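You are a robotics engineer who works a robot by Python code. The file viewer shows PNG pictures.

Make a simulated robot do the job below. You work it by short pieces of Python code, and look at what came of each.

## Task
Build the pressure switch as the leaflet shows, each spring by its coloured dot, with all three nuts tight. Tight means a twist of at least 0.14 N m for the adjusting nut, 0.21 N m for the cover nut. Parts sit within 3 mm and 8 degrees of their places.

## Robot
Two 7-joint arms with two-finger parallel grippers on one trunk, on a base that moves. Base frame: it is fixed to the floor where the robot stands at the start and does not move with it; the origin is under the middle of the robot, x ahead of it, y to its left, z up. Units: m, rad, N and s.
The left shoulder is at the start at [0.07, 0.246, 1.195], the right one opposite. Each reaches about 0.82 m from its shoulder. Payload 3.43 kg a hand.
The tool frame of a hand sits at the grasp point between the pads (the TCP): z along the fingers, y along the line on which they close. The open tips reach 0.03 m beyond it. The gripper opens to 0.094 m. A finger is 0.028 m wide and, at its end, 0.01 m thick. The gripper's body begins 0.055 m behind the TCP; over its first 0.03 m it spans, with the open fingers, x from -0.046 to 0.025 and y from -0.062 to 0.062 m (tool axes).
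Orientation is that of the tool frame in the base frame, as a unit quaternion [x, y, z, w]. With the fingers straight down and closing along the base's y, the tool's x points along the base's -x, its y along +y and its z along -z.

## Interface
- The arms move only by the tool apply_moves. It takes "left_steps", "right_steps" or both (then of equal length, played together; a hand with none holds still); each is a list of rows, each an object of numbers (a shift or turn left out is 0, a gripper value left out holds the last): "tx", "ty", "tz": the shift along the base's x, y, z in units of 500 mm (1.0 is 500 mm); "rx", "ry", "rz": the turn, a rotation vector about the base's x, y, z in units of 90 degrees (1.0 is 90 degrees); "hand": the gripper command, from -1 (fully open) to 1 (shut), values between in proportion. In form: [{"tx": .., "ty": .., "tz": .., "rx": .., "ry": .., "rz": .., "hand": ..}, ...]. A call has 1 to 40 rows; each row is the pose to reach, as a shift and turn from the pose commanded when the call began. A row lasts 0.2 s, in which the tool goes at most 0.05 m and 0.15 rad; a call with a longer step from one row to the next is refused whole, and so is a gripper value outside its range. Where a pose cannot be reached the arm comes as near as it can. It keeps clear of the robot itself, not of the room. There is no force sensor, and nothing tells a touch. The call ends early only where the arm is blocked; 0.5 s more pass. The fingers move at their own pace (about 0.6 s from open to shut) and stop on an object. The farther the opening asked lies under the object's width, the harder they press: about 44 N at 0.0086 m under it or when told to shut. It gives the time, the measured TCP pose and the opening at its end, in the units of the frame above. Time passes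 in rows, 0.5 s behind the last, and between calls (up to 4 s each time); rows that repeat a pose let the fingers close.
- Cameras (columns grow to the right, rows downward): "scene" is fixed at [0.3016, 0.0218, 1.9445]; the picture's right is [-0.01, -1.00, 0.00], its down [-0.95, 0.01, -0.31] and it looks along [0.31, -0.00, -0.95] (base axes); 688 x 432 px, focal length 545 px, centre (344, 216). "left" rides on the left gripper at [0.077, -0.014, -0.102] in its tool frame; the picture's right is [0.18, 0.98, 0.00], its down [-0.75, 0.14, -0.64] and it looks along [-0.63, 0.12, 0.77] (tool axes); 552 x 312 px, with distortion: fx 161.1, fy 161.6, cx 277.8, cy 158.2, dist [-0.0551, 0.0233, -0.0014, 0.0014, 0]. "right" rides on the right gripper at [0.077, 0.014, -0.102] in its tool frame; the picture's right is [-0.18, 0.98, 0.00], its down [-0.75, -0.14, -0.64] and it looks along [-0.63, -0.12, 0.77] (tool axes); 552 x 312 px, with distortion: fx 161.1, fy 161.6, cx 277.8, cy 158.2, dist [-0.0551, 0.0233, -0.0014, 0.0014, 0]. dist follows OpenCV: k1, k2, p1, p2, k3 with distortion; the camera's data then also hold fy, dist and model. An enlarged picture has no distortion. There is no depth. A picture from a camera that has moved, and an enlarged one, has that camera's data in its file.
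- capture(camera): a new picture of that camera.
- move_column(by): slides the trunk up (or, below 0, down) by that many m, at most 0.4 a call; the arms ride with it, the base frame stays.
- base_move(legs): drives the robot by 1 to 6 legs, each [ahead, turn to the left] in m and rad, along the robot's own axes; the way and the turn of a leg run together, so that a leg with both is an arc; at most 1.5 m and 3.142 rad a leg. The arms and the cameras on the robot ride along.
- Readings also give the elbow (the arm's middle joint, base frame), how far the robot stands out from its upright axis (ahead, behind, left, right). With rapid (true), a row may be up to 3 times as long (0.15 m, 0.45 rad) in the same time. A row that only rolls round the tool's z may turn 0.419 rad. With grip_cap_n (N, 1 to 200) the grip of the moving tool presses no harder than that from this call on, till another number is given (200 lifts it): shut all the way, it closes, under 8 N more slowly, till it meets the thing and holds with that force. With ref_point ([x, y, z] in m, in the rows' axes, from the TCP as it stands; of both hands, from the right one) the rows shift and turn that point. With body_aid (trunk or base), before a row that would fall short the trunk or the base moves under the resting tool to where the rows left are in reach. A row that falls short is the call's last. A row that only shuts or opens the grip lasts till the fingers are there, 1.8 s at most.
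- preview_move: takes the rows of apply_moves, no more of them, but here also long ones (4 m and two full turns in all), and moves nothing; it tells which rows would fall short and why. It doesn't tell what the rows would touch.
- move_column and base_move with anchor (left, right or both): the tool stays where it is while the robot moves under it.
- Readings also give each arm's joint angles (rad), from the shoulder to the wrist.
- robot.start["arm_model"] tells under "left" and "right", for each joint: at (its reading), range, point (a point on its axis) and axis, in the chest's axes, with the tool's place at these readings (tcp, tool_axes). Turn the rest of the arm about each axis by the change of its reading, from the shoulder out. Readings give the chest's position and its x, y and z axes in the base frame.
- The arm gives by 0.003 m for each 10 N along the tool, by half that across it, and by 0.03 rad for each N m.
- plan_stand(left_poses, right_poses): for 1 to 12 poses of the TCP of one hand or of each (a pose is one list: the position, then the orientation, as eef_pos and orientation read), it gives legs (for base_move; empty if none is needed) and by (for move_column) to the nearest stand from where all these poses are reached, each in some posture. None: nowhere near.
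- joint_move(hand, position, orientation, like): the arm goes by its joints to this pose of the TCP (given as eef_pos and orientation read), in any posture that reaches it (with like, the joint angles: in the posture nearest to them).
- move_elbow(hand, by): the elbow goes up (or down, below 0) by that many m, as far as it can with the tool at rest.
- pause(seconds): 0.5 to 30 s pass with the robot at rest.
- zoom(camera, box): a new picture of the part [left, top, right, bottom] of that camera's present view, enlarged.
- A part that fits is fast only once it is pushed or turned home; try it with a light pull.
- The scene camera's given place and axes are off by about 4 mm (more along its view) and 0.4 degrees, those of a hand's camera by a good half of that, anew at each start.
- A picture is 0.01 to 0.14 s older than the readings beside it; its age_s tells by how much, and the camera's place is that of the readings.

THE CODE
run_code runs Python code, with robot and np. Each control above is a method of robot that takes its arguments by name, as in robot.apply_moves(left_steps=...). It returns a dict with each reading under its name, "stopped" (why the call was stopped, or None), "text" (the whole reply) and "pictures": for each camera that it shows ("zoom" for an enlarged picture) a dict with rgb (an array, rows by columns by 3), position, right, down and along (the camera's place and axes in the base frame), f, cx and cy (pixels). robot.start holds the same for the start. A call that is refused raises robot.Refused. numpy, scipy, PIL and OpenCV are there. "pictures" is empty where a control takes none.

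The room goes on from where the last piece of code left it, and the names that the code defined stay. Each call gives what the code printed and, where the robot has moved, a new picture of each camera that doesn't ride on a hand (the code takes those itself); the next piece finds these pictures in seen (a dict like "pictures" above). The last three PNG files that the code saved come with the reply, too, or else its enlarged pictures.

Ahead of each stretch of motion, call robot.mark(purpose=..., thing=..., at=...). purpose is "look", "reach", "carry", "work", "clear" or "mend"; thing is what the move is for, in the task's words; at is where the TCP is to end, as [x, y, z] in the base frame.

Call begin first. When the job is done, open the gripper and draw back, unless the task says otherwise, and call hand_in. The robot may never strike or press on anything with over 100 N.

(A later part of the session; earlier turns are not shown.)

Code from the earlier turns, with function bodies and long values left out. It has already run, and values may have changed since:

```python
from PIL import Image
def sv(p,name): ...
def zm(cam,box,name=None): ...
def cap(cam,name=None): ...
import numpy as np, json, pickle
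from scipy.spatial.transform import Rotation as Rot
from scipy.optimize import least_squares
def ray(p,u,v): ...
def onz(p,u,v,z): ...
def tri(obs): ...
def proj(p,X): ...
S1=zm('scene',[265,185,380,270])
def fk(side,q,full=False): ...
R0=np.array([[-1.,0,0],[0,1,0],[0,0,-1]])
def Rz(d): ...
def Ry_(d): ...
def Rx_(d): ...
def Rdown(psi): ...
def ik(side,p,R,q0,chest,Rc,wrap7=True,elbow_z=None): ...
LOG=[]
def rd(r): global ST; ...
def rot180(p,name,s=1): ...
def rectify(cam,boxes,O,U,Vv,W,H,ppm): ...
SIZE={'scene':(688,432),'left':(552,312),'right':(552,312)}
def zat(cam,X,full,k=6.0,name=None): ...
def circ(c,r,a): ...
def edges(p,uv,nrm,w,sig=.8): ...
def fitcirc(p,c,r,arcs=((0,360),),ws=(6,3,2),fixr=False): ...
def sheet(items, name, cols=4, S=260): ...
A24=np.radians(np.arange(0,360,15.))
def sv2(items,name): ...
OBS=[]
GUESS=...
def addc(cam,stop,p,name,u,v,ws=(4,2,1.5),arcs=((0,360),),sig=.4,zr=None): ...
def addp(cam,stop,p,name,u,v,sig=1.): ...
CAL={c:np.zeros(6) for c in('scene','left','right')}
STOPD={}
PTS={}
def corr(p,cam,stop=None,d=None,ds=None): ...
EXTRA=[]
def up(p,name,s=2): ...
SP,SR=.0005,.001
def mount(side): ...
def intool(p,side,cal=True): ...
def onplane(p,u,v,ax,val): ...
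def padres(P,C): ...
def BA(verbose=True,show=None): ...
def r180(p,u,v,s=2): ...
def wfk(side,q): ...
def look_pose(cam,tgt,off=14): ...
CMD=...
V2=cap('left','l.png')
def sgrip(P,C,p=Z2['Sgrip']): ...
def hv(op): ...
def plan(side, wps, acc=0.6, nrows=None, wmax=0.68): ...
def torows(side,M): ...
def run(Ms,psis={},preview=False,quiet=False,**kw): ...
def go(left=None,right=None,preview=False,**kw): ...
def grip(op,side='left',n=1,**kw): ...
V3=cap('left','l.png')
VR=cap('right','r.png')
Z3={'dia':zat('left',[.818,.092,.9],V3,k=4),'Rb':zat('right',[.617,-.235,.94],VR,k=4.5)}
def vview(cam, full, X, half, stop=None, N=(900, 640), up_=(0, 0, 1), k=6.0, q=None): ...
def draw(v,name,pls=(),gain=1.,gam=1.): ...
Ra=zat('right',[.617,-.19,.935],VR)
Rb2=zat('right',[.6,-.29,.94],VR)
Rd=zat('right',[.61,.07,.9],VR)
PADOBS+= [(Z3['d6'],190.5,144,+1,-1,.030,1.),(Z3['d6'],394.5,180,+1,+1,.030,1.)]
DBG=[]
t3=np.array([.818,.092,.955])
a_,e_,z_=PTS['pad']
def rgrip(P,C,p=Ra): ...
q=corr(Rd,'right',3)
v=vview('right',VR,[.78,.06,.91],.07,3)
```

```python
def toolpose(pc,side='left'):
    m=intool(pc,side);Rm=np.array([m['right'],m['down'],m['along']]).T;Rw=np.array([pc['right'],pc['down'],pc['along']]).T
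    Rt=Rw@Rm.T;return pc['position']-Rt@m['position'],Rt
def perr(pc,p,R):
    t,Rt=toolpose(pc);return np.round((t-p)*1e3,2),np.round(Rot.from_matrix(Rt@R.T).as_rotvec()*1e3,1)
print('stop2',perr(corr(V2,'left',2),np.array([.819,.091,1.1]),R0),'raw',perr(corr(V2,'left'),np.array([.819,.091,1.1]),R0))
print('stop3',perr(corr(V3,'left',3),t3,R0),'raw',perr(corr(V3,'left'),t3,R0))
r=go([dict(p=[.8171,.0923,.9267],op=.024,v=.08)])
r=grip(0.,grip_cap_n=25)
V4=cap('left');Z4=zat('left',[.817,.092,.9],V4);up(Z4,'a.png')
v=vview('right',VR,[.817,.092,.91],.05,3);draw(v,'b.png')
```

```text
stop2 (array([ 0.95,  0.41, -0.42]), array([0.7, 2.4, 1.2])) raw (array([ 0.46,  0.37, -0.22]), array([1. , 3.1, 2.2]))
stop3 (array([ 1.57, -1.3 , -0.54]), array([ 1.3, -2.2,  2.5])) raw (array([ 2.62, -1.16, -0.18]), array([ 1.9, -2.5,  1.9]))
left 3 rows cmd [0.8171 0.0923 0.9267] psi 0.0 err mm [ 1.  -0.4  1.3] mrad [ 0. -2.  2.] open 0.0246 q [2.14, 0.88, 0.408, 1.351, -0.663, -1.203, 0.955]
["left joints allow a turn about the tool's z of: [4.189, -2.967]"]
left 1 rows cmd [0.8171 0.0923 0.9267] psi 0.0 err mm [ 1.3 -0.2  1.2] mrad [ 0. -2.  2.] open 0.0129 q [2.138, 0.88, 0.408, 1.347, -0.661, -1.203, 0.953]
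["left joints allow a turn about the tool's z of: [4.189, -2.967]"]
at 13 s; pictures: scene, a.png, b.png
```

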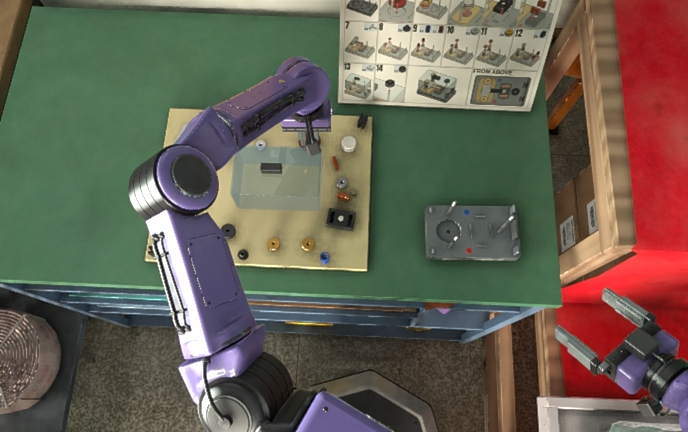

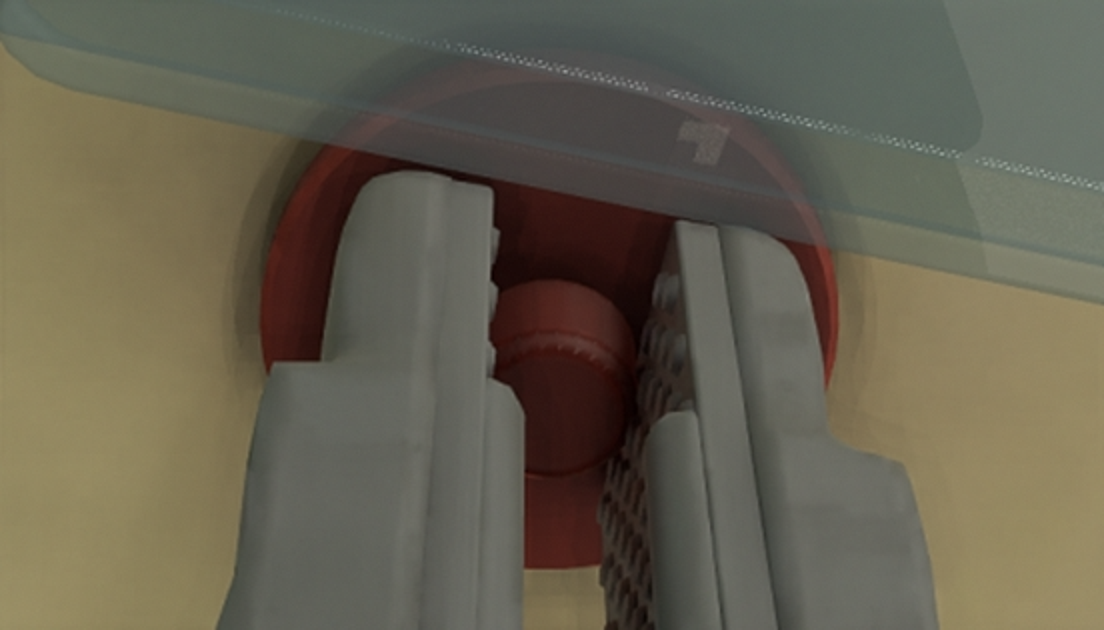

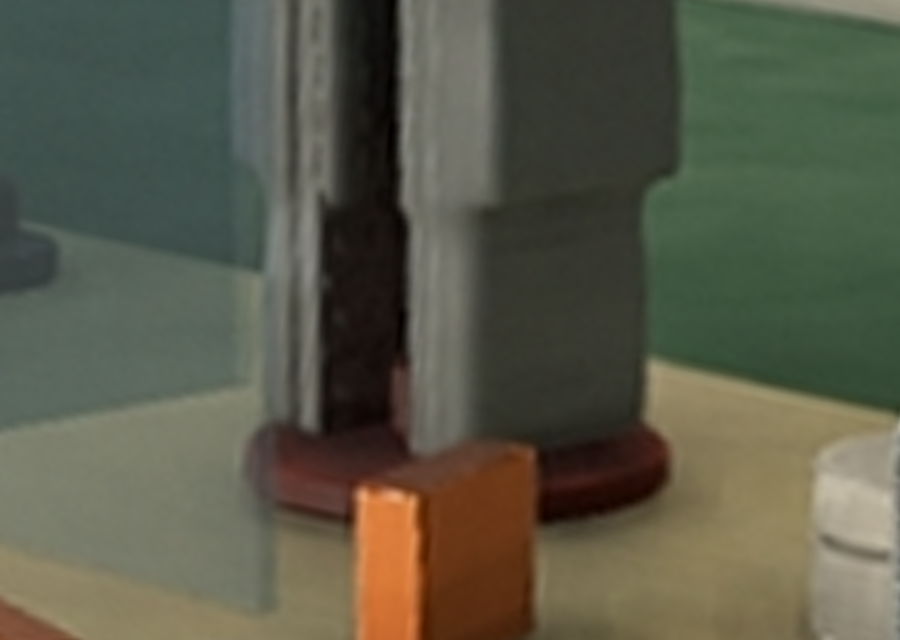

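```python
RAD={'red':.006,'blue':.006,'port':.004,'button':.005,'piston':.0142,'wash1':.0042,'wash2':.0042,'seat2':.0034,'seat1':.0034,'lev_h1':.0042,'lev_h2':.0042,'fl_h1':.0042,'fl_h2':.0042,'nutA':.0034,'nutB':.0034,'cnut':.0034}
def auto(cam,stop,full,names,ws=(7,3,1.5),sig=.7):
    fc=corr(full,cam,stop)
    for n in names:
        u,v=proj(fc,PTS[n])[0];W,H=SIZE[cam]
        if not(3<u<W-3 and 3<v<H-3): print(n,'out of view');continue
        p=zat(cam,PTS[n],fc);q=corr(p,cam,stop);c,r_,e=fitcirc(q,PTS[n],RAD[n],ws=ws[:1],fixr=True);c,r_,e=fitcirc(q,c,RAD[n],ws=ws[1:]);uv=proj(q,c)[0]
        pl=proj(q,circ(c,r_,A24));DBG.append((p,uv,max(20,1.5*np.ptp(pl,axis=0).max()/2),[pl,uv],f'{cam[0]}{stop} {n} {r_*1e3:.1f} e{e:.2f}'))
        OBS[:]=[o for o in OBS if not(o['cam']==cam and o['stop']==stop and o['name']==n)]
        if abs(r_-RAD[n])<.0006 and e<.7: OBS.append(dict(cam=cam,stop=stop,p=p,name=n,uv=uv,sig=sig,r=r_))
        else: print('rejected',n,r_,e)
def solve_stop(cam,stop):
    ob=[o for o in OBS if o['cam']==cam and o['stop']==stop and o['name'] in PTS]
    def f(x): return np.concatenate([(proj(corr(o['p'],cam,ds=x),PTS[o['name']])[0]-o['uv'])/o['sig'] for o in ob]+[x/np.r_[[SP]*3,[SR]*3]])
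    s=least_squares(f,np.zeros(6),x_scale=1e-3);STOPD[(cam,stop)]=s.x
    print('stop',stop,np.round(s.x*1e3,2),'res',np.round(s.fun[:-6],1))
auto('left',4,V4,['piston','seat2','wash2']);solve_stop('left',4);sheet(DBG,'a.png',cols=4,S=200);DBG=[]
print('tool err',perr(corr(V4,'left',4),*CMD['left']))
tg,Rg=toolpose(corr(V4,'left',4));print('disc top in tool',Rg.T@(np.array([.8171,.0923,.895])-tg))
q=intool(Z4,'left')
for z in(.032,.033):
    print(fitcirc(q,[0.001,0,z],.0238,arcs=((65,100),(-100,-70),(172,190)),ws=(8,4,2)))
PADOBS+= [(Z4,246.5,93,+1,-1,.0129,1.5),(Z4,338,110.5,+1,+1,.0129,1.5)]
print(padres(PTS,CAL))
robot.mark(purpose='carry',thing='diaphragm (red disc)',at=[0.616,-0.19,0.933])
x0,y0,_=CMD['left'][0]
r=go([dict(p=[x0,y0,1.04],b=.04),dict(p=[.6159,-.1895,1.04],b=.035),dict(p=[.6159,-.1895,.947],v=.15)])
V5=cap('left','l.png');v=vview('right',VR,[.616,-.19,.93],.06,3);draw(v,'b.png')
```

```text
rejected seat2 0.004126486557059998 0.3208370410618852
stop 4 [-1.11  0.39  0.69  0.79  0.12 -0.78] res [-0.2 -0.7  0.5  0.7]
tool err (array([ 0.1 , -1.18,  1.01]), array([ 1.5, -1.3,  1.2]))
disc top in tool [0.0001 0.0011 0.0327]
(array([ 0.0006, -0.0003,  0.032 ]), np.float64(0.023752285944089555), 0.29214980160487525)
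(array([ 0.    , -0.0002,  0.033 ]), np.float64(0.023926879158011574), 0.2997130605696016)
[-0.1055  0.0795 -0.2359  0.2669  0.9946  0.0728 -1.1264  0.588   0.1648  0.0825  0.4816 -0.5373 -0.0318 -0.6477 -0.7989 -1.144   0.3603  1.5773 -0.2951]
left 15 rows cmd [ 0.6159 -0.1895  0.947 ] psi 0.0 err mm [ 2.  -0.9  0.3] mrad [ 0. -2.  2.] open 0.0129 q [2.187, 0.246, 0.599, 1.667, -0.588, -1.016, 1.644]
["left joints allow a turn about the tool's z of: [5.236, -2.094]"]
at 16 s; pictures: scene, a.png, l.png, b.png
```

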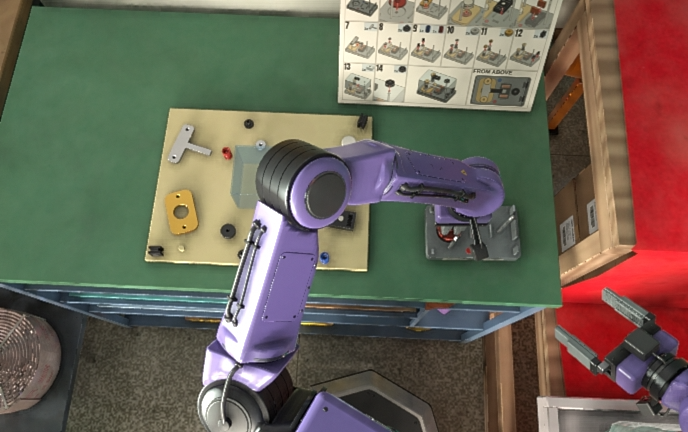

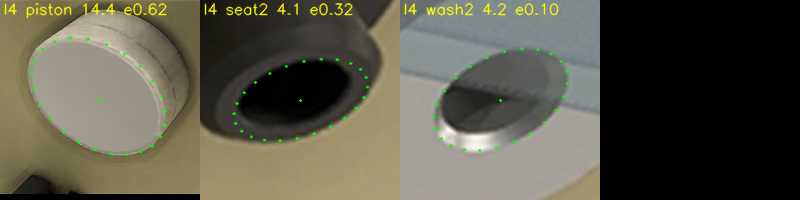

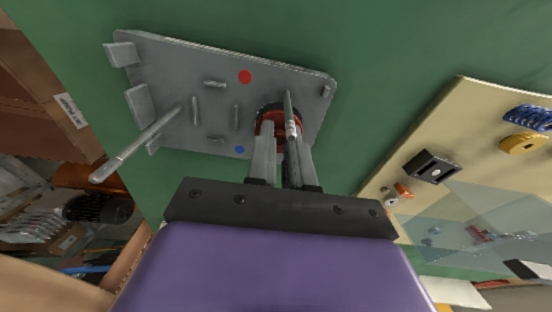

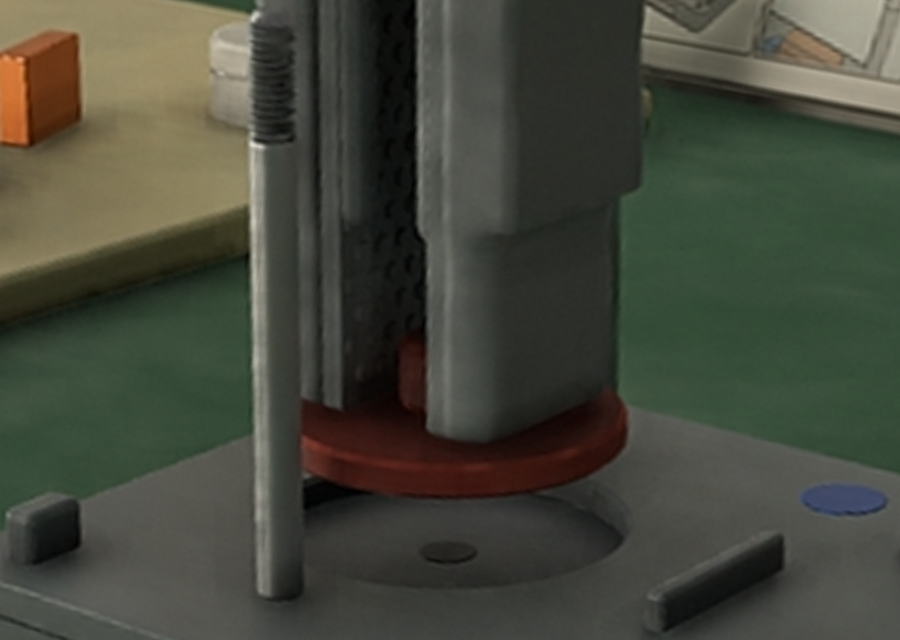

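```python
auto('left',5,V5,['red','blue','button','nutA'],ws=(9,3,1.5));solve_stop('left',5);sheet(DBG,'a.png',cols=4,S=200);DBG=[]
fc=corr(V5,'left',5);Z5=zat('left',[.605,-.19,.91],fc);Z5c=zat('left',PTS['sCtop'],fc)
q=corr(Z5,'left',5);up(Z5,'b.png');up(Z5c,'c.png')
print(proj(q,PTS['sRtop'])*2,proj(corr(Z5c,'left',5),PTS['sCtop'])*2)
print('tool err',perr(fc,*CMD['left']))
```

```text
stop 5 [-0.24  0.62  0.22  0.92  0.34 -0.15] res [ 0.3  0.  -0.1 -0.1 -0.5 -0.4  0.5  0.5]
[[701.627  547.5017]] [[526.38   315.2979]]
tool err (array([1.74, 0.32, 1.36]), array([2.4, 0.1, 2.9]))
at 16 s; pictures: a.png, b.png, c.png
```

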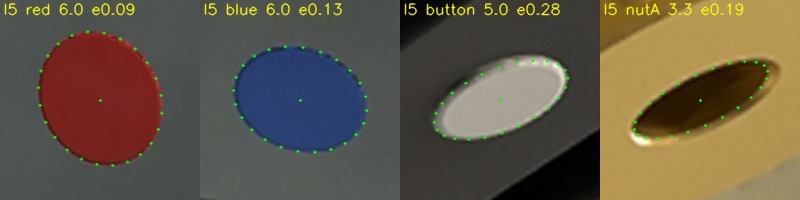

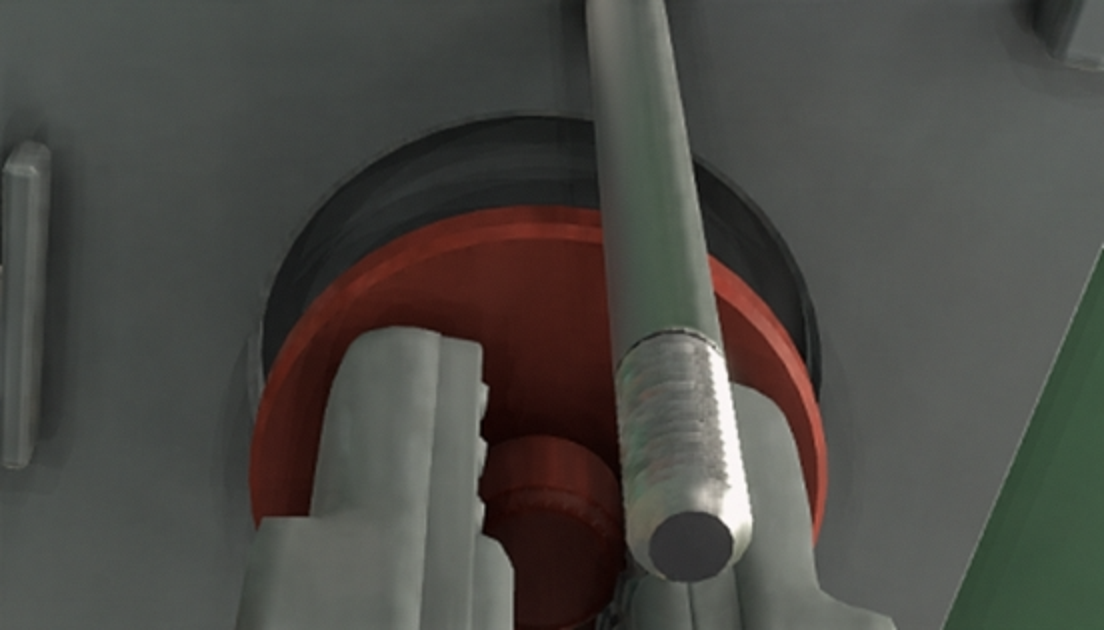

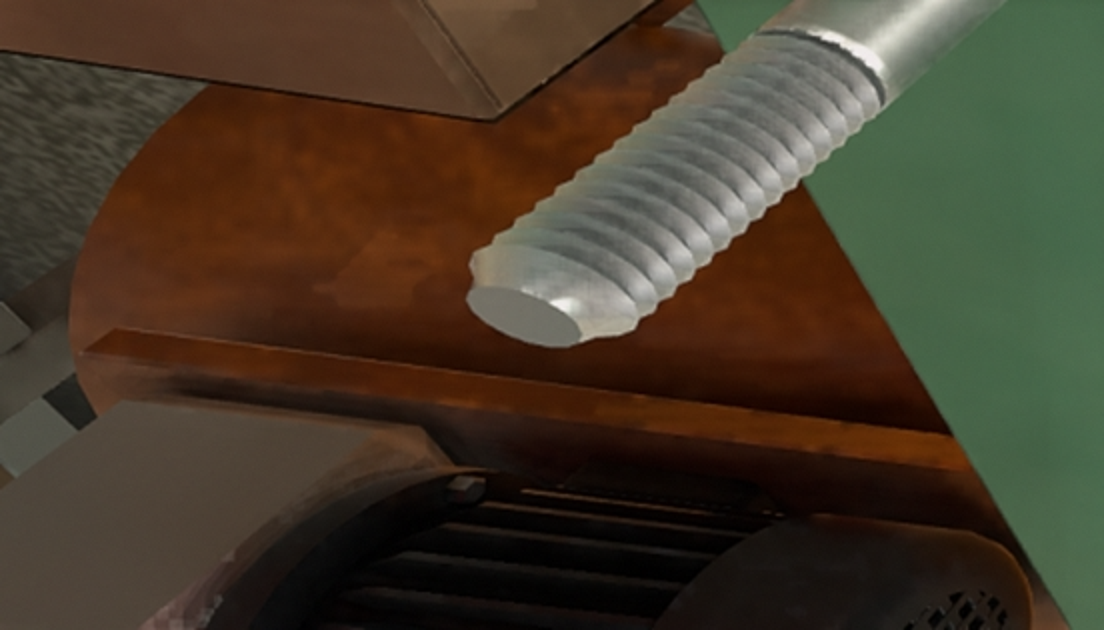

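```python
GUESS.update({'sRtop':(.978,.0018),'sBtop':(.978,.0018),'sCtop':(.9977,.0018)});RAD.update({'sRtop':.0018,'sBtop':.0018,'sCtop':.0018})
addc('left',5,Z5,'sRtop',345.5,273.5,sig=.7);addc('left',5,Z5c,'sCtop',262,158,sig=.7)
sheet(DBG,'a.png',cols=4,S=200);DBG=[]
for o in OBS:
    if o['name'] in('sRtop','sBtop','sCtop') and 'r' not in o: o['sig']=1.5
    if o['name']=='piston': o['sig']=2.
    if o['name']=='nutA' and o['stop']==5: o['sig']=4.
EXTRA.append(lambda P,C:np.r_[P['sRtop'][2]-P['sBtop'][2],(P['sRtop']+P['sBtop'])[:2]/2-P['port'][:2],np.linalg.norm(P['sRtop']-P['sBtop'])-np.linalg.norm(P['fl_h1']-P['fl_h2'])]/.0001)
BA(show=['red','blue','port','sRtop','sBtop','sCtop','pad','fl_h1','fl_h2','fl_c'])
q=corr(Z5,'left',5);print('tool err',perr(q,*CMD['left']))
print('recess',fitcirc(q,[.6159,-.1898,.9015],.025,arcs=((110,160),(190,260)),ws=(6,3,2)))
qt_=intool(Z5,'left');c,r_,e=fitcirc(qt_,[0,0,.0327],.0238,arcs=((65,100),(-100,-70)),ws=(8,4,2),fixr=False);print('in hand',c,r_,e)
c2,r2,e=fitcirc(qt_,[0,0,.0360],.024,arcs=((-50,0),(25,50)),ws=(8,4,2),fixr=True);print('in hand bottom',c2,r2,e)
t,Rt=toolpose(q);D=t+Rt@np.r_[c[:2],.0367];print('disc bottom centre',D,'port',PTS['port'])
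v=vview('right',VR,[.616,-.19,.915],.04,3);draw(v,'b.png',[circ(D,.024,A24),circ(D+[0,0,.004],.024,A24),circ(np.r_[PTS['port'][:2],.9015],.025,A24)],gam=.7)
```

```text
rms px 0.56 chi2/n 0.53 extra max 1.5
scene [-1.09  1.73  4.18  3.18  2.06 -5.47] sd [1.91 2.09 0.95 1.91 1.74 0.81]
left [-1.7  -2.24 -5.43  0.21  1.89 -1.55] sd [0.17 0.39 0.51 1.14 0.99 0.89]
right [ 1.17  0.09  0.39 -0.39  1.7   0.09] sd [0.62 0.84 0.66 1.2  1.06 1.02]
('right', 3) [ 0.28 -0.31 -0.14  0.2  -0.09 -1.54]
('left', 3) [-0.74 -0.27 -0.61 -0.47  0.17  0.42]
('left', 4) [-0.6   0.35  0.39  0.27  0.08 -0.07]
('left', 5) [-0.16  0.42  0.09  0.04  0.03 -0.16]
blue [ 0.6557 -0.2286  0.9017] [0.42 0.3  0.63]
fl_c [0.658  0.347  0.8989] [0.56 0.7  0.91]
fl_h1 [0.6256 0.338  0.8985] [0.46 0.54 0.77]
fl_h2 [0.6911 0.3572 0.8985] [0.46 0.55 0.76]
port [ 0.6162 -0.19    0.8967] [0.38 0.28 0.63]
red [ 0.5758 -0.2276  0.9017] [0.37 0.31 0.63]
sBtop [ 0.6504 -0.1902  0.9779] [0.42 0.35 0.64]
sCtop [ 0.6151 -0.2901  0.9976] [0.59 0.57 0.72]
sRtop [ 0.5821 -0.1896  0.9778] [0.38 0.29 0.64]
pad [0.0139 0.001  0.0295] [0.11 0.11 0.55]
tool err (array([1.82, 0.12, 1.24]), array([ 1.6, -0.3,  2.9]))
recess (array([ 0.6162, -0.1896,  0.9015]), np.float64(0.024820957036193515), 0.18801441529957452)
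in hand [-0.0001 -0.0006  0.0327] 0.023491690263679116 0.3631420542290114
in hand bottom [-0.0006 -0.0001  0.036 ] 0.024 0.08848844849654527
disc bottom centre [ 0.6178 -0.1899  0.9115] port [ 0.6162 -0.19    0.8967]
at 16 s; pictures: a.png, b.png
```

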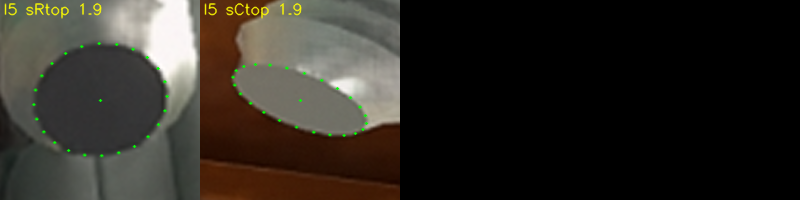

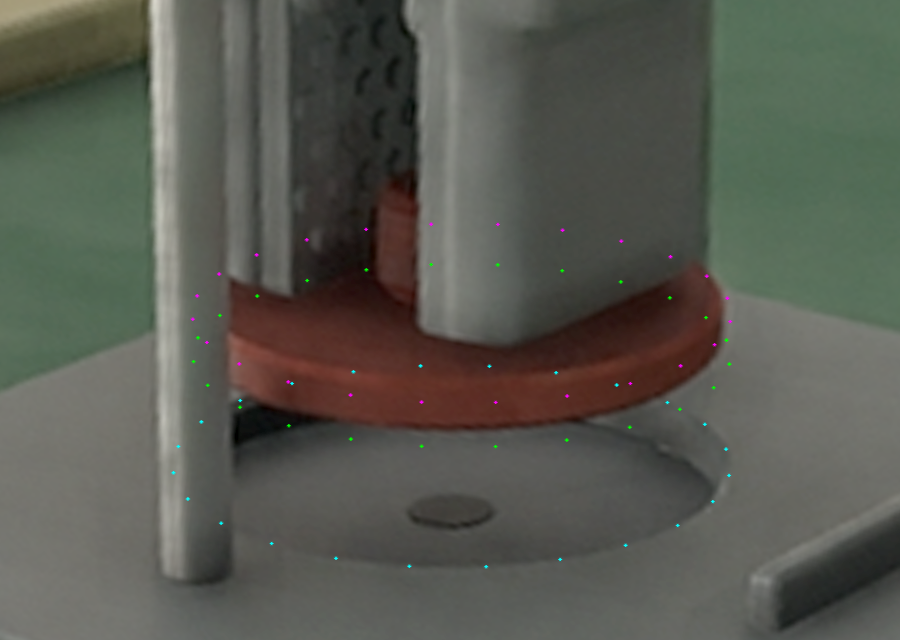

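```python
def padpts(t,Rt,op):
    a_,e_,z_=PTS['pad'];return np.array([t+Rt@[sx*a_,sy*(op/2+e_),z_] for sx in(1,-1) for sy in(-1,1)])
VRn=cap('right');print(VRn['position']-VR['position'],VRn['along']-VR['along'],VRn['right']-VR['right'])
print([ (L['right_eef_pos'],L['chest position']) for L in LOG[-4:]])
draw(v,'a.png',[padpts(t,Rt,.0129),circ(PTS['blue'],.006,A24),circ(PTS['port'],.004,A24),circ(np.r_[PTS['sRtop'][:2],.9015],.003,A24)],gam=.7)
c,r_,e=fitcirc(v,D+[0,0,.002],.024,arcs=((160,290),),ws=(12,6,3),fixr=True);print(c,e)
for z in (.9125,.9135,.9145):
    c,r_,e=fitcirc(v,[D[0],D[1],z],.024,arcs=((160,290),),ws=(12,6,3),fixr=True);print(c,e)
for z in (.9115,.9125,.9135,.9145):
    print(fitcirc(q,[D[0],D[1],z+.0005],.024,arcs=((130,160),(185,235)),ws=(8,4,2),fixr=True))
```

```text
[0.0003 0.0005 0.0001] [ 0.0001 -0.0002 -0.0002] [ 0.0003  0.0002 -0.0002]
[([0.4121, -0.3781, 1.0694], [0.1158, -0.0308, 1.1937]), ([0.4121, -0.3781, 1.0696], [0.1158, -0.0307, 1.1937]), ([0.412, -0.3781, 1.0696], [0.1158, -0.0308, 1.1937]), ([0.4124, -0.3777, 1.0695], [0.1164, -0.0311, 1.1951])]
[ 0.6157 -0.1899  0.9135] 0.47613559547550993
[ 0.6182 -0.1883  0.9125] 0.5626220700059983
[ 0.6159 -0.1898  0.9135] 0.43616822031390706
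[ 0.6151 -0.191   0.9145] 1.331807162030599
(array([ 0.6184, -0.1894,  0.912 ]), 0.024, 0.123120144408106)
(array([ 0.6181, -0.1895,  0.913 ]), 0.024, 0.14260735078954795)
(array([ 0.6177, -0.1896,  0.914 ]), 0.024, 0.28963514783123173)
(array([ 0.6173, -0.1898,  0.915 ]), 0.024, 0.3663620429415132)
at 16 s; pictures: a.png
```

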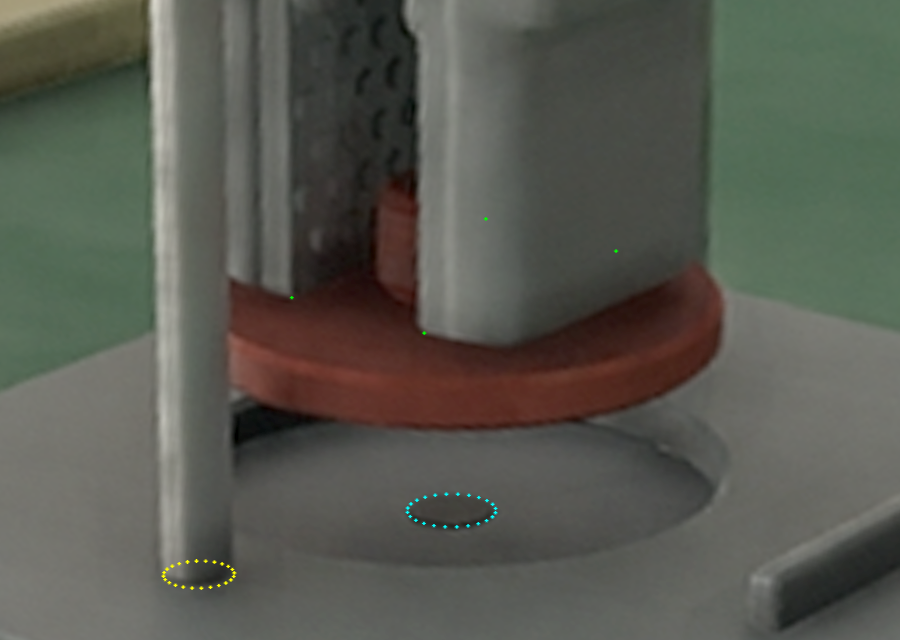

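```python
def arc(r,z,a0=0,a1=360,c=(0,0),step=4): return circ([c[0],c[1],z],r,np.radians(np.arange(a0,a1+.01,step)))
def seg(a,b,n=12,trim=.1): return np.array(a,float)+np.linspace(trim,1-trim,n)[:,None]*(np.array(b,float)-np.array(a,float))
def fitpose(views,t0,Rr,ws=(8,4,2),prior=(5e-3,5e-3,5e-3,.1,.1,.1),verbose=True):
    # views: list of (picture, [polylines in part frame], pixel scale)
    x=np.zeros(6);t0=np.array(t0,float);pr=np.array(prior)
    def T(x,P): return t0+x[:3]+P@(Rot.from_rotvec(x[3:]).as_matrix()@Rr).T
    for w in ws:
        E=[]
        for p,pls,sc in views:
            for P in pls:
                uv=proj(p,T(x,P));tn=np.gradient(uv,axis=0);tn/=np.linalg.norm(tn,axis=1)[:,None];n=np.c_[tn[:,1],-tn[:,0]]
                h,w_=p['rgb'].shape[:2];ok=(uv[:,0]>2)&(uv[:,0]<w_-3)&(uv[:,1]>2)&(uv[:,1]<h-3)
                if ok.sum()==0: continue
                e,g=edges(p,uv[ok],n[ok],w*sc,sig=.8*sc);E.append((p,P[ok],e,n[ok],sc))
        f=lambda x:np.concatenate([np.sum((proj(p,T(x,P))-e)*n,1)/sc for p,P,e,n,sc in E]+[x/pr])
        s=least_squares(f,x,loss='cauchy',f_scale=.7,x_scale=np.r_[[1e-3]*3,[.02]*3]);x=s.x
    t=t0+x[:3];R=Rot.from_rotvec(x[3:]).as_matrix()@Rr
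    if verbose: print('fit',t,'rot deg',np.round(np.degrees(Rot.from_matrix(R).as_rotvec()),2),'med res %.2f'%np.median(abs(s.fun[:-6])))
    return t,R
def W(t,R,pls): return [t+P@R.T for P in pls]
Z5b=zat('left',[.635,-.19,.91],fc);qb_=corr(Z5b,'left',5)
plR=[arc(.024,.0005,160,295),arc(.0237,.0038,165,290),arc(.024,.0036,-50,-15)]
plL=[arc(.024,.0005,130,165),arc(.024,.0005,185,235),arc(.024,.0035,85,115),arc(.024,.0035,245,280)]
plL2=[arc(.0238,.0038,-14,6,step=2)]
td,Rd_=fitpose([(v,plR,3),(q,plL,1),(qb_,plL2,1)],D+[0,0,.001],np.eye(3),prior=(5e-3,5e-3,5e-3,.1,.1,1e-4))
draw(v,'a.png',W(td,Rd_,plR),gam=.7);draw(qb_,'b.png',W(td,Rd_,plL+plL2))
```

```text
fit [ 0.6181 -0.1895  0.9126] rot deg [-0.31 -0.26  0.  ] med res 0.36
at 16 s; pictures: a.png, b.png
```

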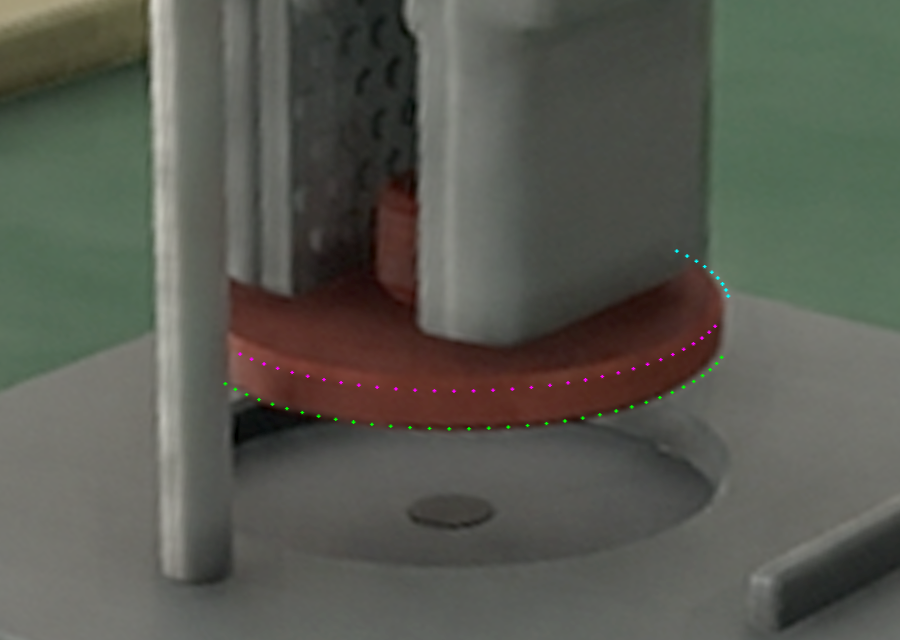

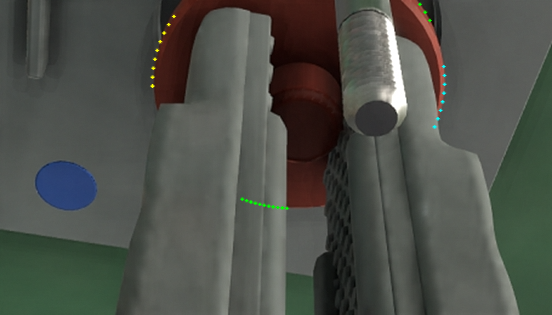

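```python
x0,y0,z0=CMD['left'][0]
r=go([dict(p=[x0-.0017,y0-.0002,z0-.004],v=.03,b=.002),dict(p=[x0-.0017,y0-.0002,.9312],v=.03)])
V6=cap('left');auto('left',6,V6,['red','blue','sRtop','sCtop'],ws=(12,3,1.5));solve_stop('left',6);DBG=[]
fc=corr(V6,'left',6);print('tool err',perr(fc,*CMD['left']))
Z6=zat('left',[.61,-.19,.90],fc);up(Z6,'a.png')
v=vview('right',VR,[.616,-.19,.905],.04,3);draw(v,'b.png',gam=.7)
```

```text
left 3 rows cmd [ 0.6142 -0.1897  0.9312] psi 0.0 err mm [ 0.2 -0.7  3.1] mrad [-2. -2.  2.] open 0.0129 q [2.162, 0.23, 0.586, 1.663, -0.606, -0.977, 1.641]
["left joints allow a turn about the tool's z of: [5.061, -2.094]"]
stop 6 [ 0.24  0.73 -0.22 -0.98  0.35  1.42] res [-0.4 -0.3  0.5 -0.1 -0.1 -0.6  0.3  0.8]
tool err (array([ 1.2 , -0.53,  3.72]), array([-2.4, -0.4,  2.7]))
at 17 s; pictures: scene, a.png, b.png
```

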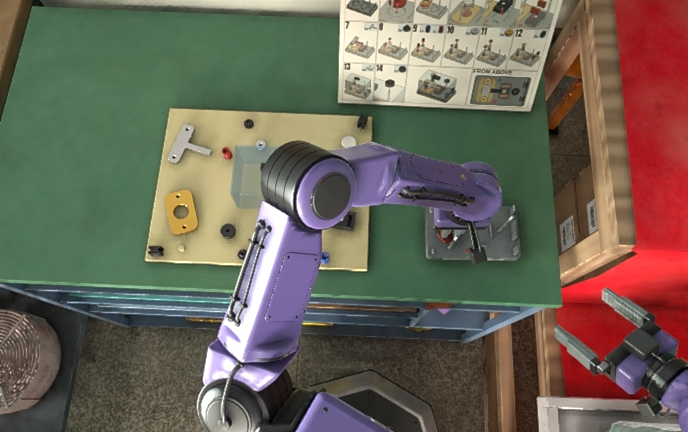

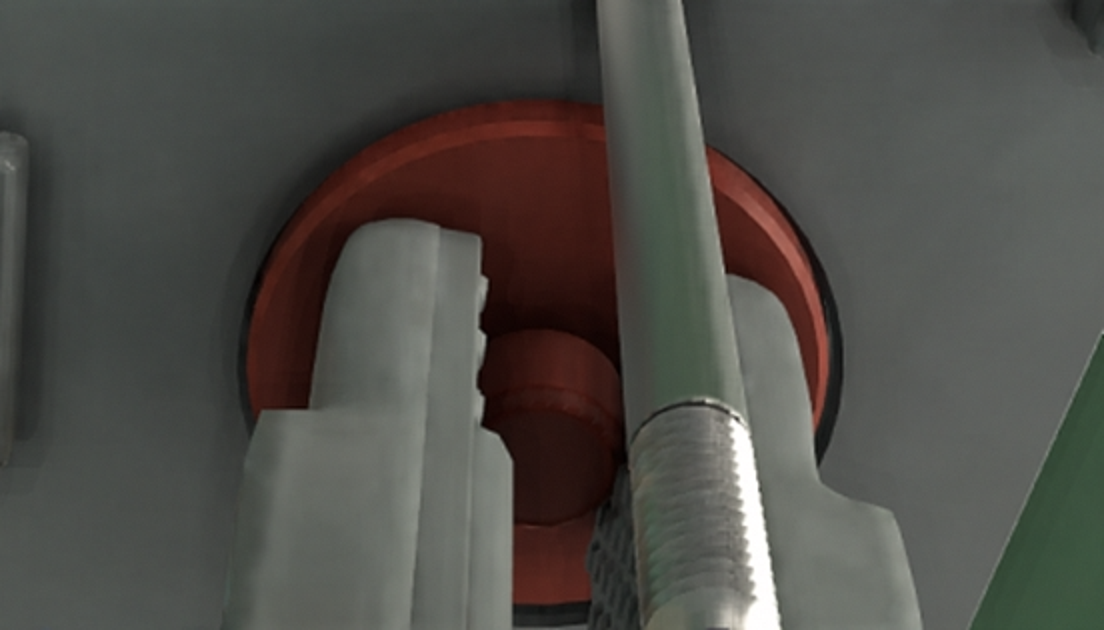

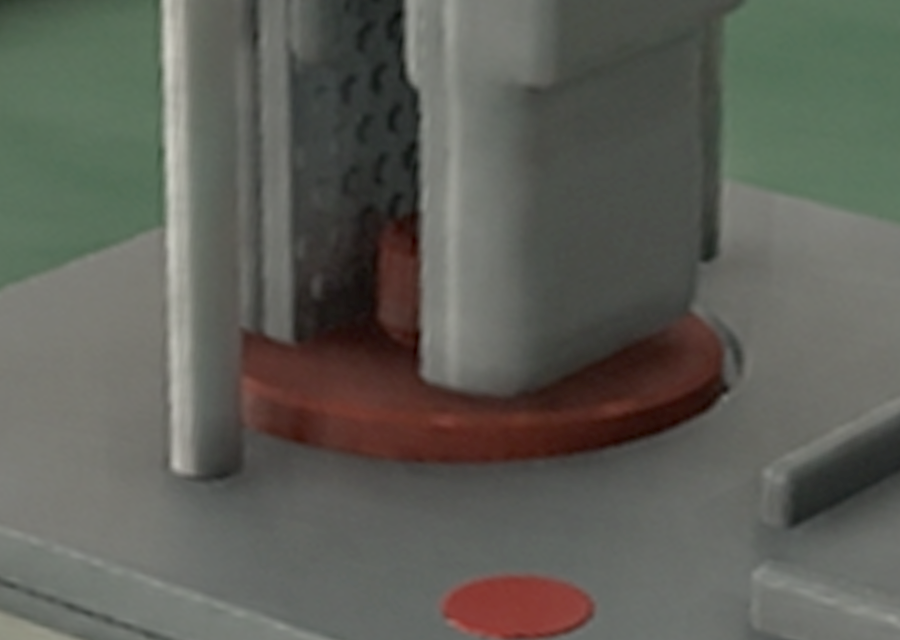

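```python
q=corr(Z6,'left',6)
print('recess L',fitcirc(q,[.6162,-.1898,.9015],.025,arcs=((95,125),(240,275),(-10,4)),ws=(4,2)))
plR=[arc(.024,.001,165,285),arc(.0235,.0045,165,290),arc(.024,.004,-50,-15)]
plL=[arc(.024,.004,90,115),arc(.024,.004,245,275),arc(.023,.005,185,245),arc(.023,.005,125,165)]
for z in (.903,.905): print(fitcirc(q,[.616,-.19,z],.023,arcs=((185,245),(125,165)),ws=(5,3,2)))
t,Rt=toolpose(q);print(t)
draw(v,'a.png',[circ([.6162,-.1898,.9015],.025,np.radians(np.arange(0,360,6.))),circ(PTS['red'],.006,A24),circ(np.r_[PTS['sRtop'][:2],.9015],.003,A24),padpts(t,Rt,.0129)],gam=.7)
qq=dict(q);qq['rgb']=np.array(Image.fromarray(q['rgb']).resize((1104,630),Image.BICUBIC));qq['f']=q['f']*2;qq['cx']=q['cx']*2+.5;qq['cy']=q['cy']*2+.5
def big(q,s=2):
    h,w=q['rgb'].shape[:2];qq=dict(q);qq['rgb']=np.array(Image.fromarray(q['rgb']).resize((w*s,h*s),Image.BICUBIC));qq['f']=q['f']*s;qq['cx']=q['cx']*s+(s-1)/2;qq['cy']=q['cy']*s+(s-1)/2;return qq
draw(big(q),'b.png',[circ([.6162,-.1898,.9015],.025,np.radians(np.arange(0,360,6.)))],gam=.7)
```

```text
recess L (array([ 0.6161, -0.1898,  0.9015]), np.float64(0.024721659426766386), 0.19904632831489202)
(array([ 0.6169, -0.1902,  0.903 ]), np.float64(0.023649026834039914), 0.22776045836967596)
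(array([ 0.6157, -0.1904,  0.905 ]), np.float64(0.02330237205425818), 0.2285665695691219)
[ 0.6154 -0.1902  0.9349]
at 17 s; pictures: a.png, b.png
```

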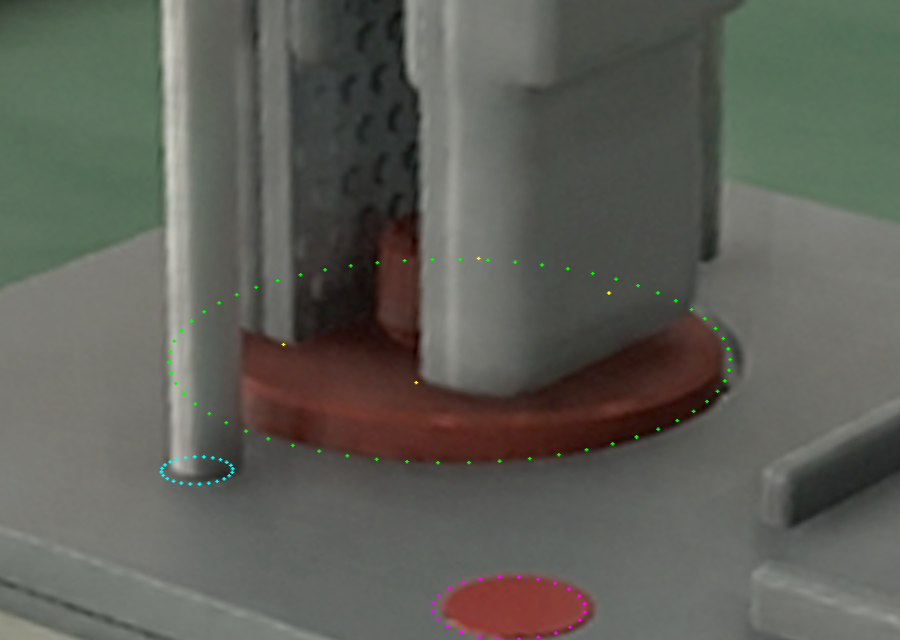

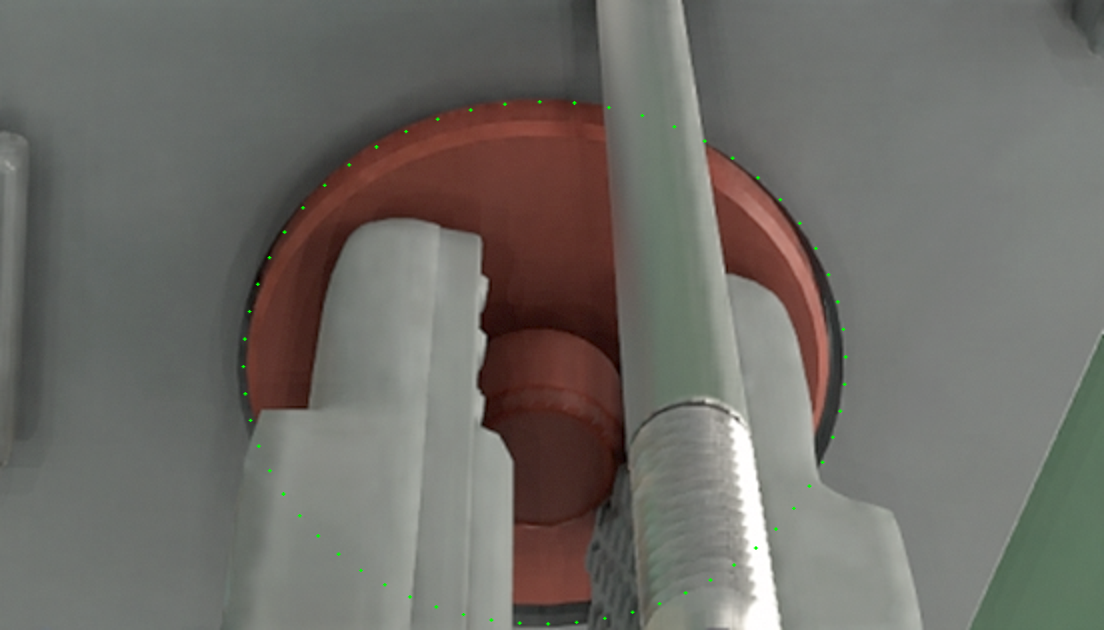

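```python
x0,y0,z0=CMD['left'][0]
r=go([dict(p=[x0+.0008,y0+.0007,z0],v=.01)])
NS=[6]
def lookL(names=('red','blue','sRtop','sCtop'),ws=(12,3,1.5),dbg=None):
    global DBG
    NS[0]+=1;s=NS[0];V=cap('left');DBG=[];auto('left',s,V,names,ws=ws);solve_stop('left',s)
    if dbg: sheet(DBG,dbg,cols=4,S=200)
    DBG=[];fc=corr(V,'left',s);print('tool err',perr(fc,*CMD['left']),'tool',toolpose(fc)[0]);return s,V,fc
s,V,fc=lookL()
Z6=zat('left',[.61,-.19,.90],fc);up(Z6,'a.png')
v=vview('right',VR,[.616,-.19,.905],.04,3);draw(v,'b.png',gam=.7)
```

```text
left 1 rows cmd [ 0.615  -0.189   0.9312] psi 0.0 err mm [-0.4 -1.3  3. ] mrad [-6.  0.  2.] open 0.0129 q [2.161, 0.232, 0.586, 1.663, -0.606, -0.977, 1.639]
["left joints allow a turn about the tool's z of: [5.061, -2.094]"]
stop 7 [ 0.16  0.65 -0.12 -0.88  0.41  1.3 ] res [-0.3 -0.3  0.5 -0.1 -0.2 -0.5  0.3  0.7]
tool err (array([ 0.46, -1.2 ,  3.66]), array([-3. ,  0.3,  2.2])) tool [ 0.6155 -0.1902  0.9349]
at 18 s; pictures: scene, a.png, b.png
```

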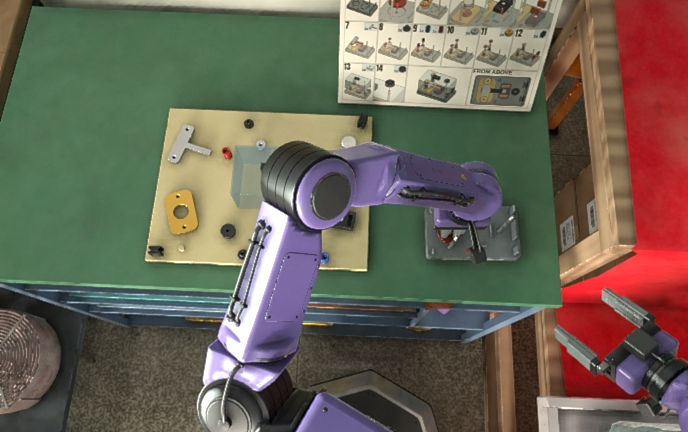

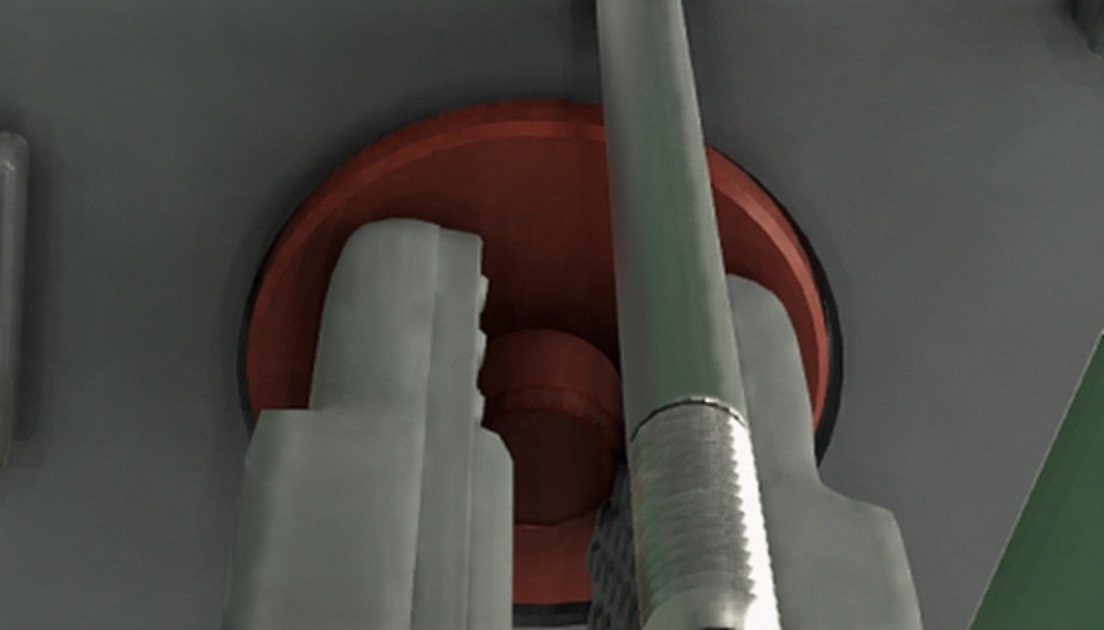

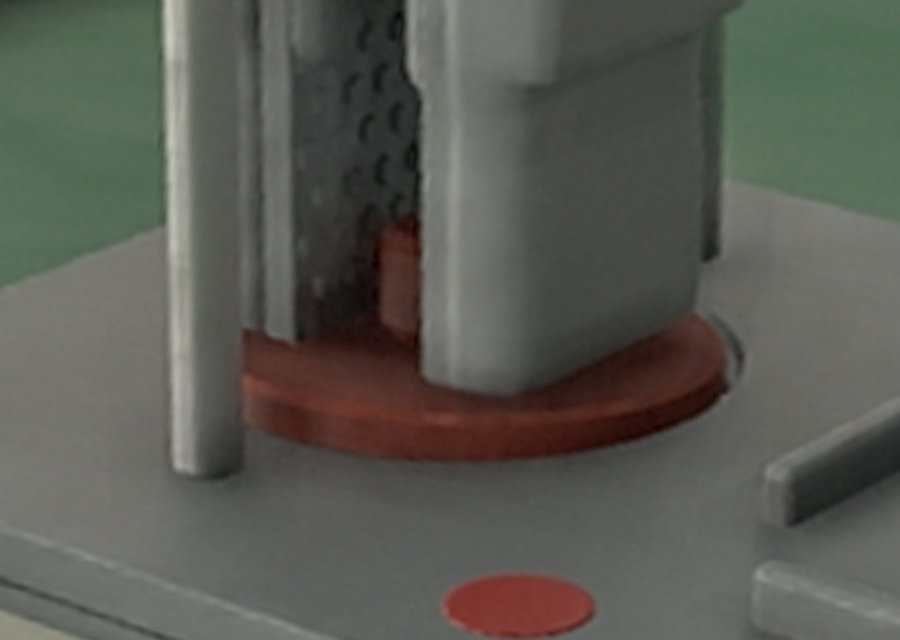

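```python
robot.mark(purpose='mend',thing='diaphragm (red disc)',at=[0.616,-0.19,0.932])
r=go([dict(p=[.6147,-.1892,.936],v=.02)])
s,V,fc=lookL()
Z6=zat('left',[.61,-.19,.90],fc);q=corr(Z6,'left',s)
RS=[100]
def lookR(names=('red','blue'),ws=(5,2,1.5)):
    global DBG
    RS[0]+=1;s=RS[0];V=cap('right');STOPD[('right',s)]=STOPD.get(('right',s-1),STOPD[('right',3)]).copy();auto('right',s,V,names,ws=ws,sig=.4);DBG=[]
    ob=[o for o in OBS if o['cam']=='right' and o['stop']==s];x3=STOPD[('right',3)]
    if ob:
        f=lambda x:np.concatenate([(proj(corr(o['p'],'right',ds=x),PTS[o['name']])[0]-o['uv'])/o['sig'] for o in ob]+[(x-x3)/np.r_[[SP]*3,[SR]*3]])
        so=least_squares(f,x3,x_scale=1e-3);STOPD[('right',s)]=so.x;print('R stop',np.round(so.x*1e3,2),np.round(so.fun[:-6],1))
    return s,V
sr,VRn=lookR(('red',))
v=vview('right',VRn,[.616,-.19,.905],.04,sr)
plR=[arc(.024,.004,165,290),arc(.023,.005,165,290),arc(.024,.004,-50,-15)]
plL=[arc(.024,.004,90,115),arc(.024,.004,245,275),arc(.023,.005,185,245),arc(.023,.005,125,165),arc(.024,.004,185,245),arc(.024,.001,185,225),arc(.024,.001,135,165),arc(.0235,.0045,-4,6,step=2)]
t,Rt=toolpose(q)
td,Rd_=fitpose([(v,plR,3),(q,plL,1)],t+[.0003,0,-.0362],np.eye(3),ws=(3,2,1.5),prior=(5e-3,5e-3,5e-3,.1,.1,1e-4))
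rec=[circ([.6161,-.1898,.9015],.0247,np.radians(np.arange(0,360,6.)))]
draw(v,'a.png',rec+[np.vstack(W(td,Rd_,plR))],gam=.7);draw(big(q),'b.png',rec+[np.vstack(W(td,Rd_,plL))],gam=.7)
```

```text
left 2 rows cmd [ 0.6147 -0.1892  0.936 ] psi 0.0 err mm [-0.2  0.1  0.1] mrad [ 2. -2.  2.] open 0.0129 q [2.161, 0.243, 0.6, 1.669, -0.618, -0.995, 1.658]
["left joints allow a turn about the tool's z of: [5.061, -2.094]"]
stop 8 [ 0.41 -0.43 -0.29  0.53  1.17 -0.57] res [ 0.  -0.6 -0.3 -0.7 -0.1  0.9  0.1 -0.2]
tool err (array([-0.03, -1.05,  0.58]), array([ 1.2, -0.9,  2.1])) tool [ 0.6147 -0.1903  0.9366]
R stop [ 0.09 -0.2  -0.31  0.17  0.15 -1.36] [ 0.1 -0.1]
fit [ 0.615  -0.1904  0.8998] rot deg [-0.29  2.26  0.  ] med res 0.47
at 19 s; pictures: scene, a.png, b.png
```

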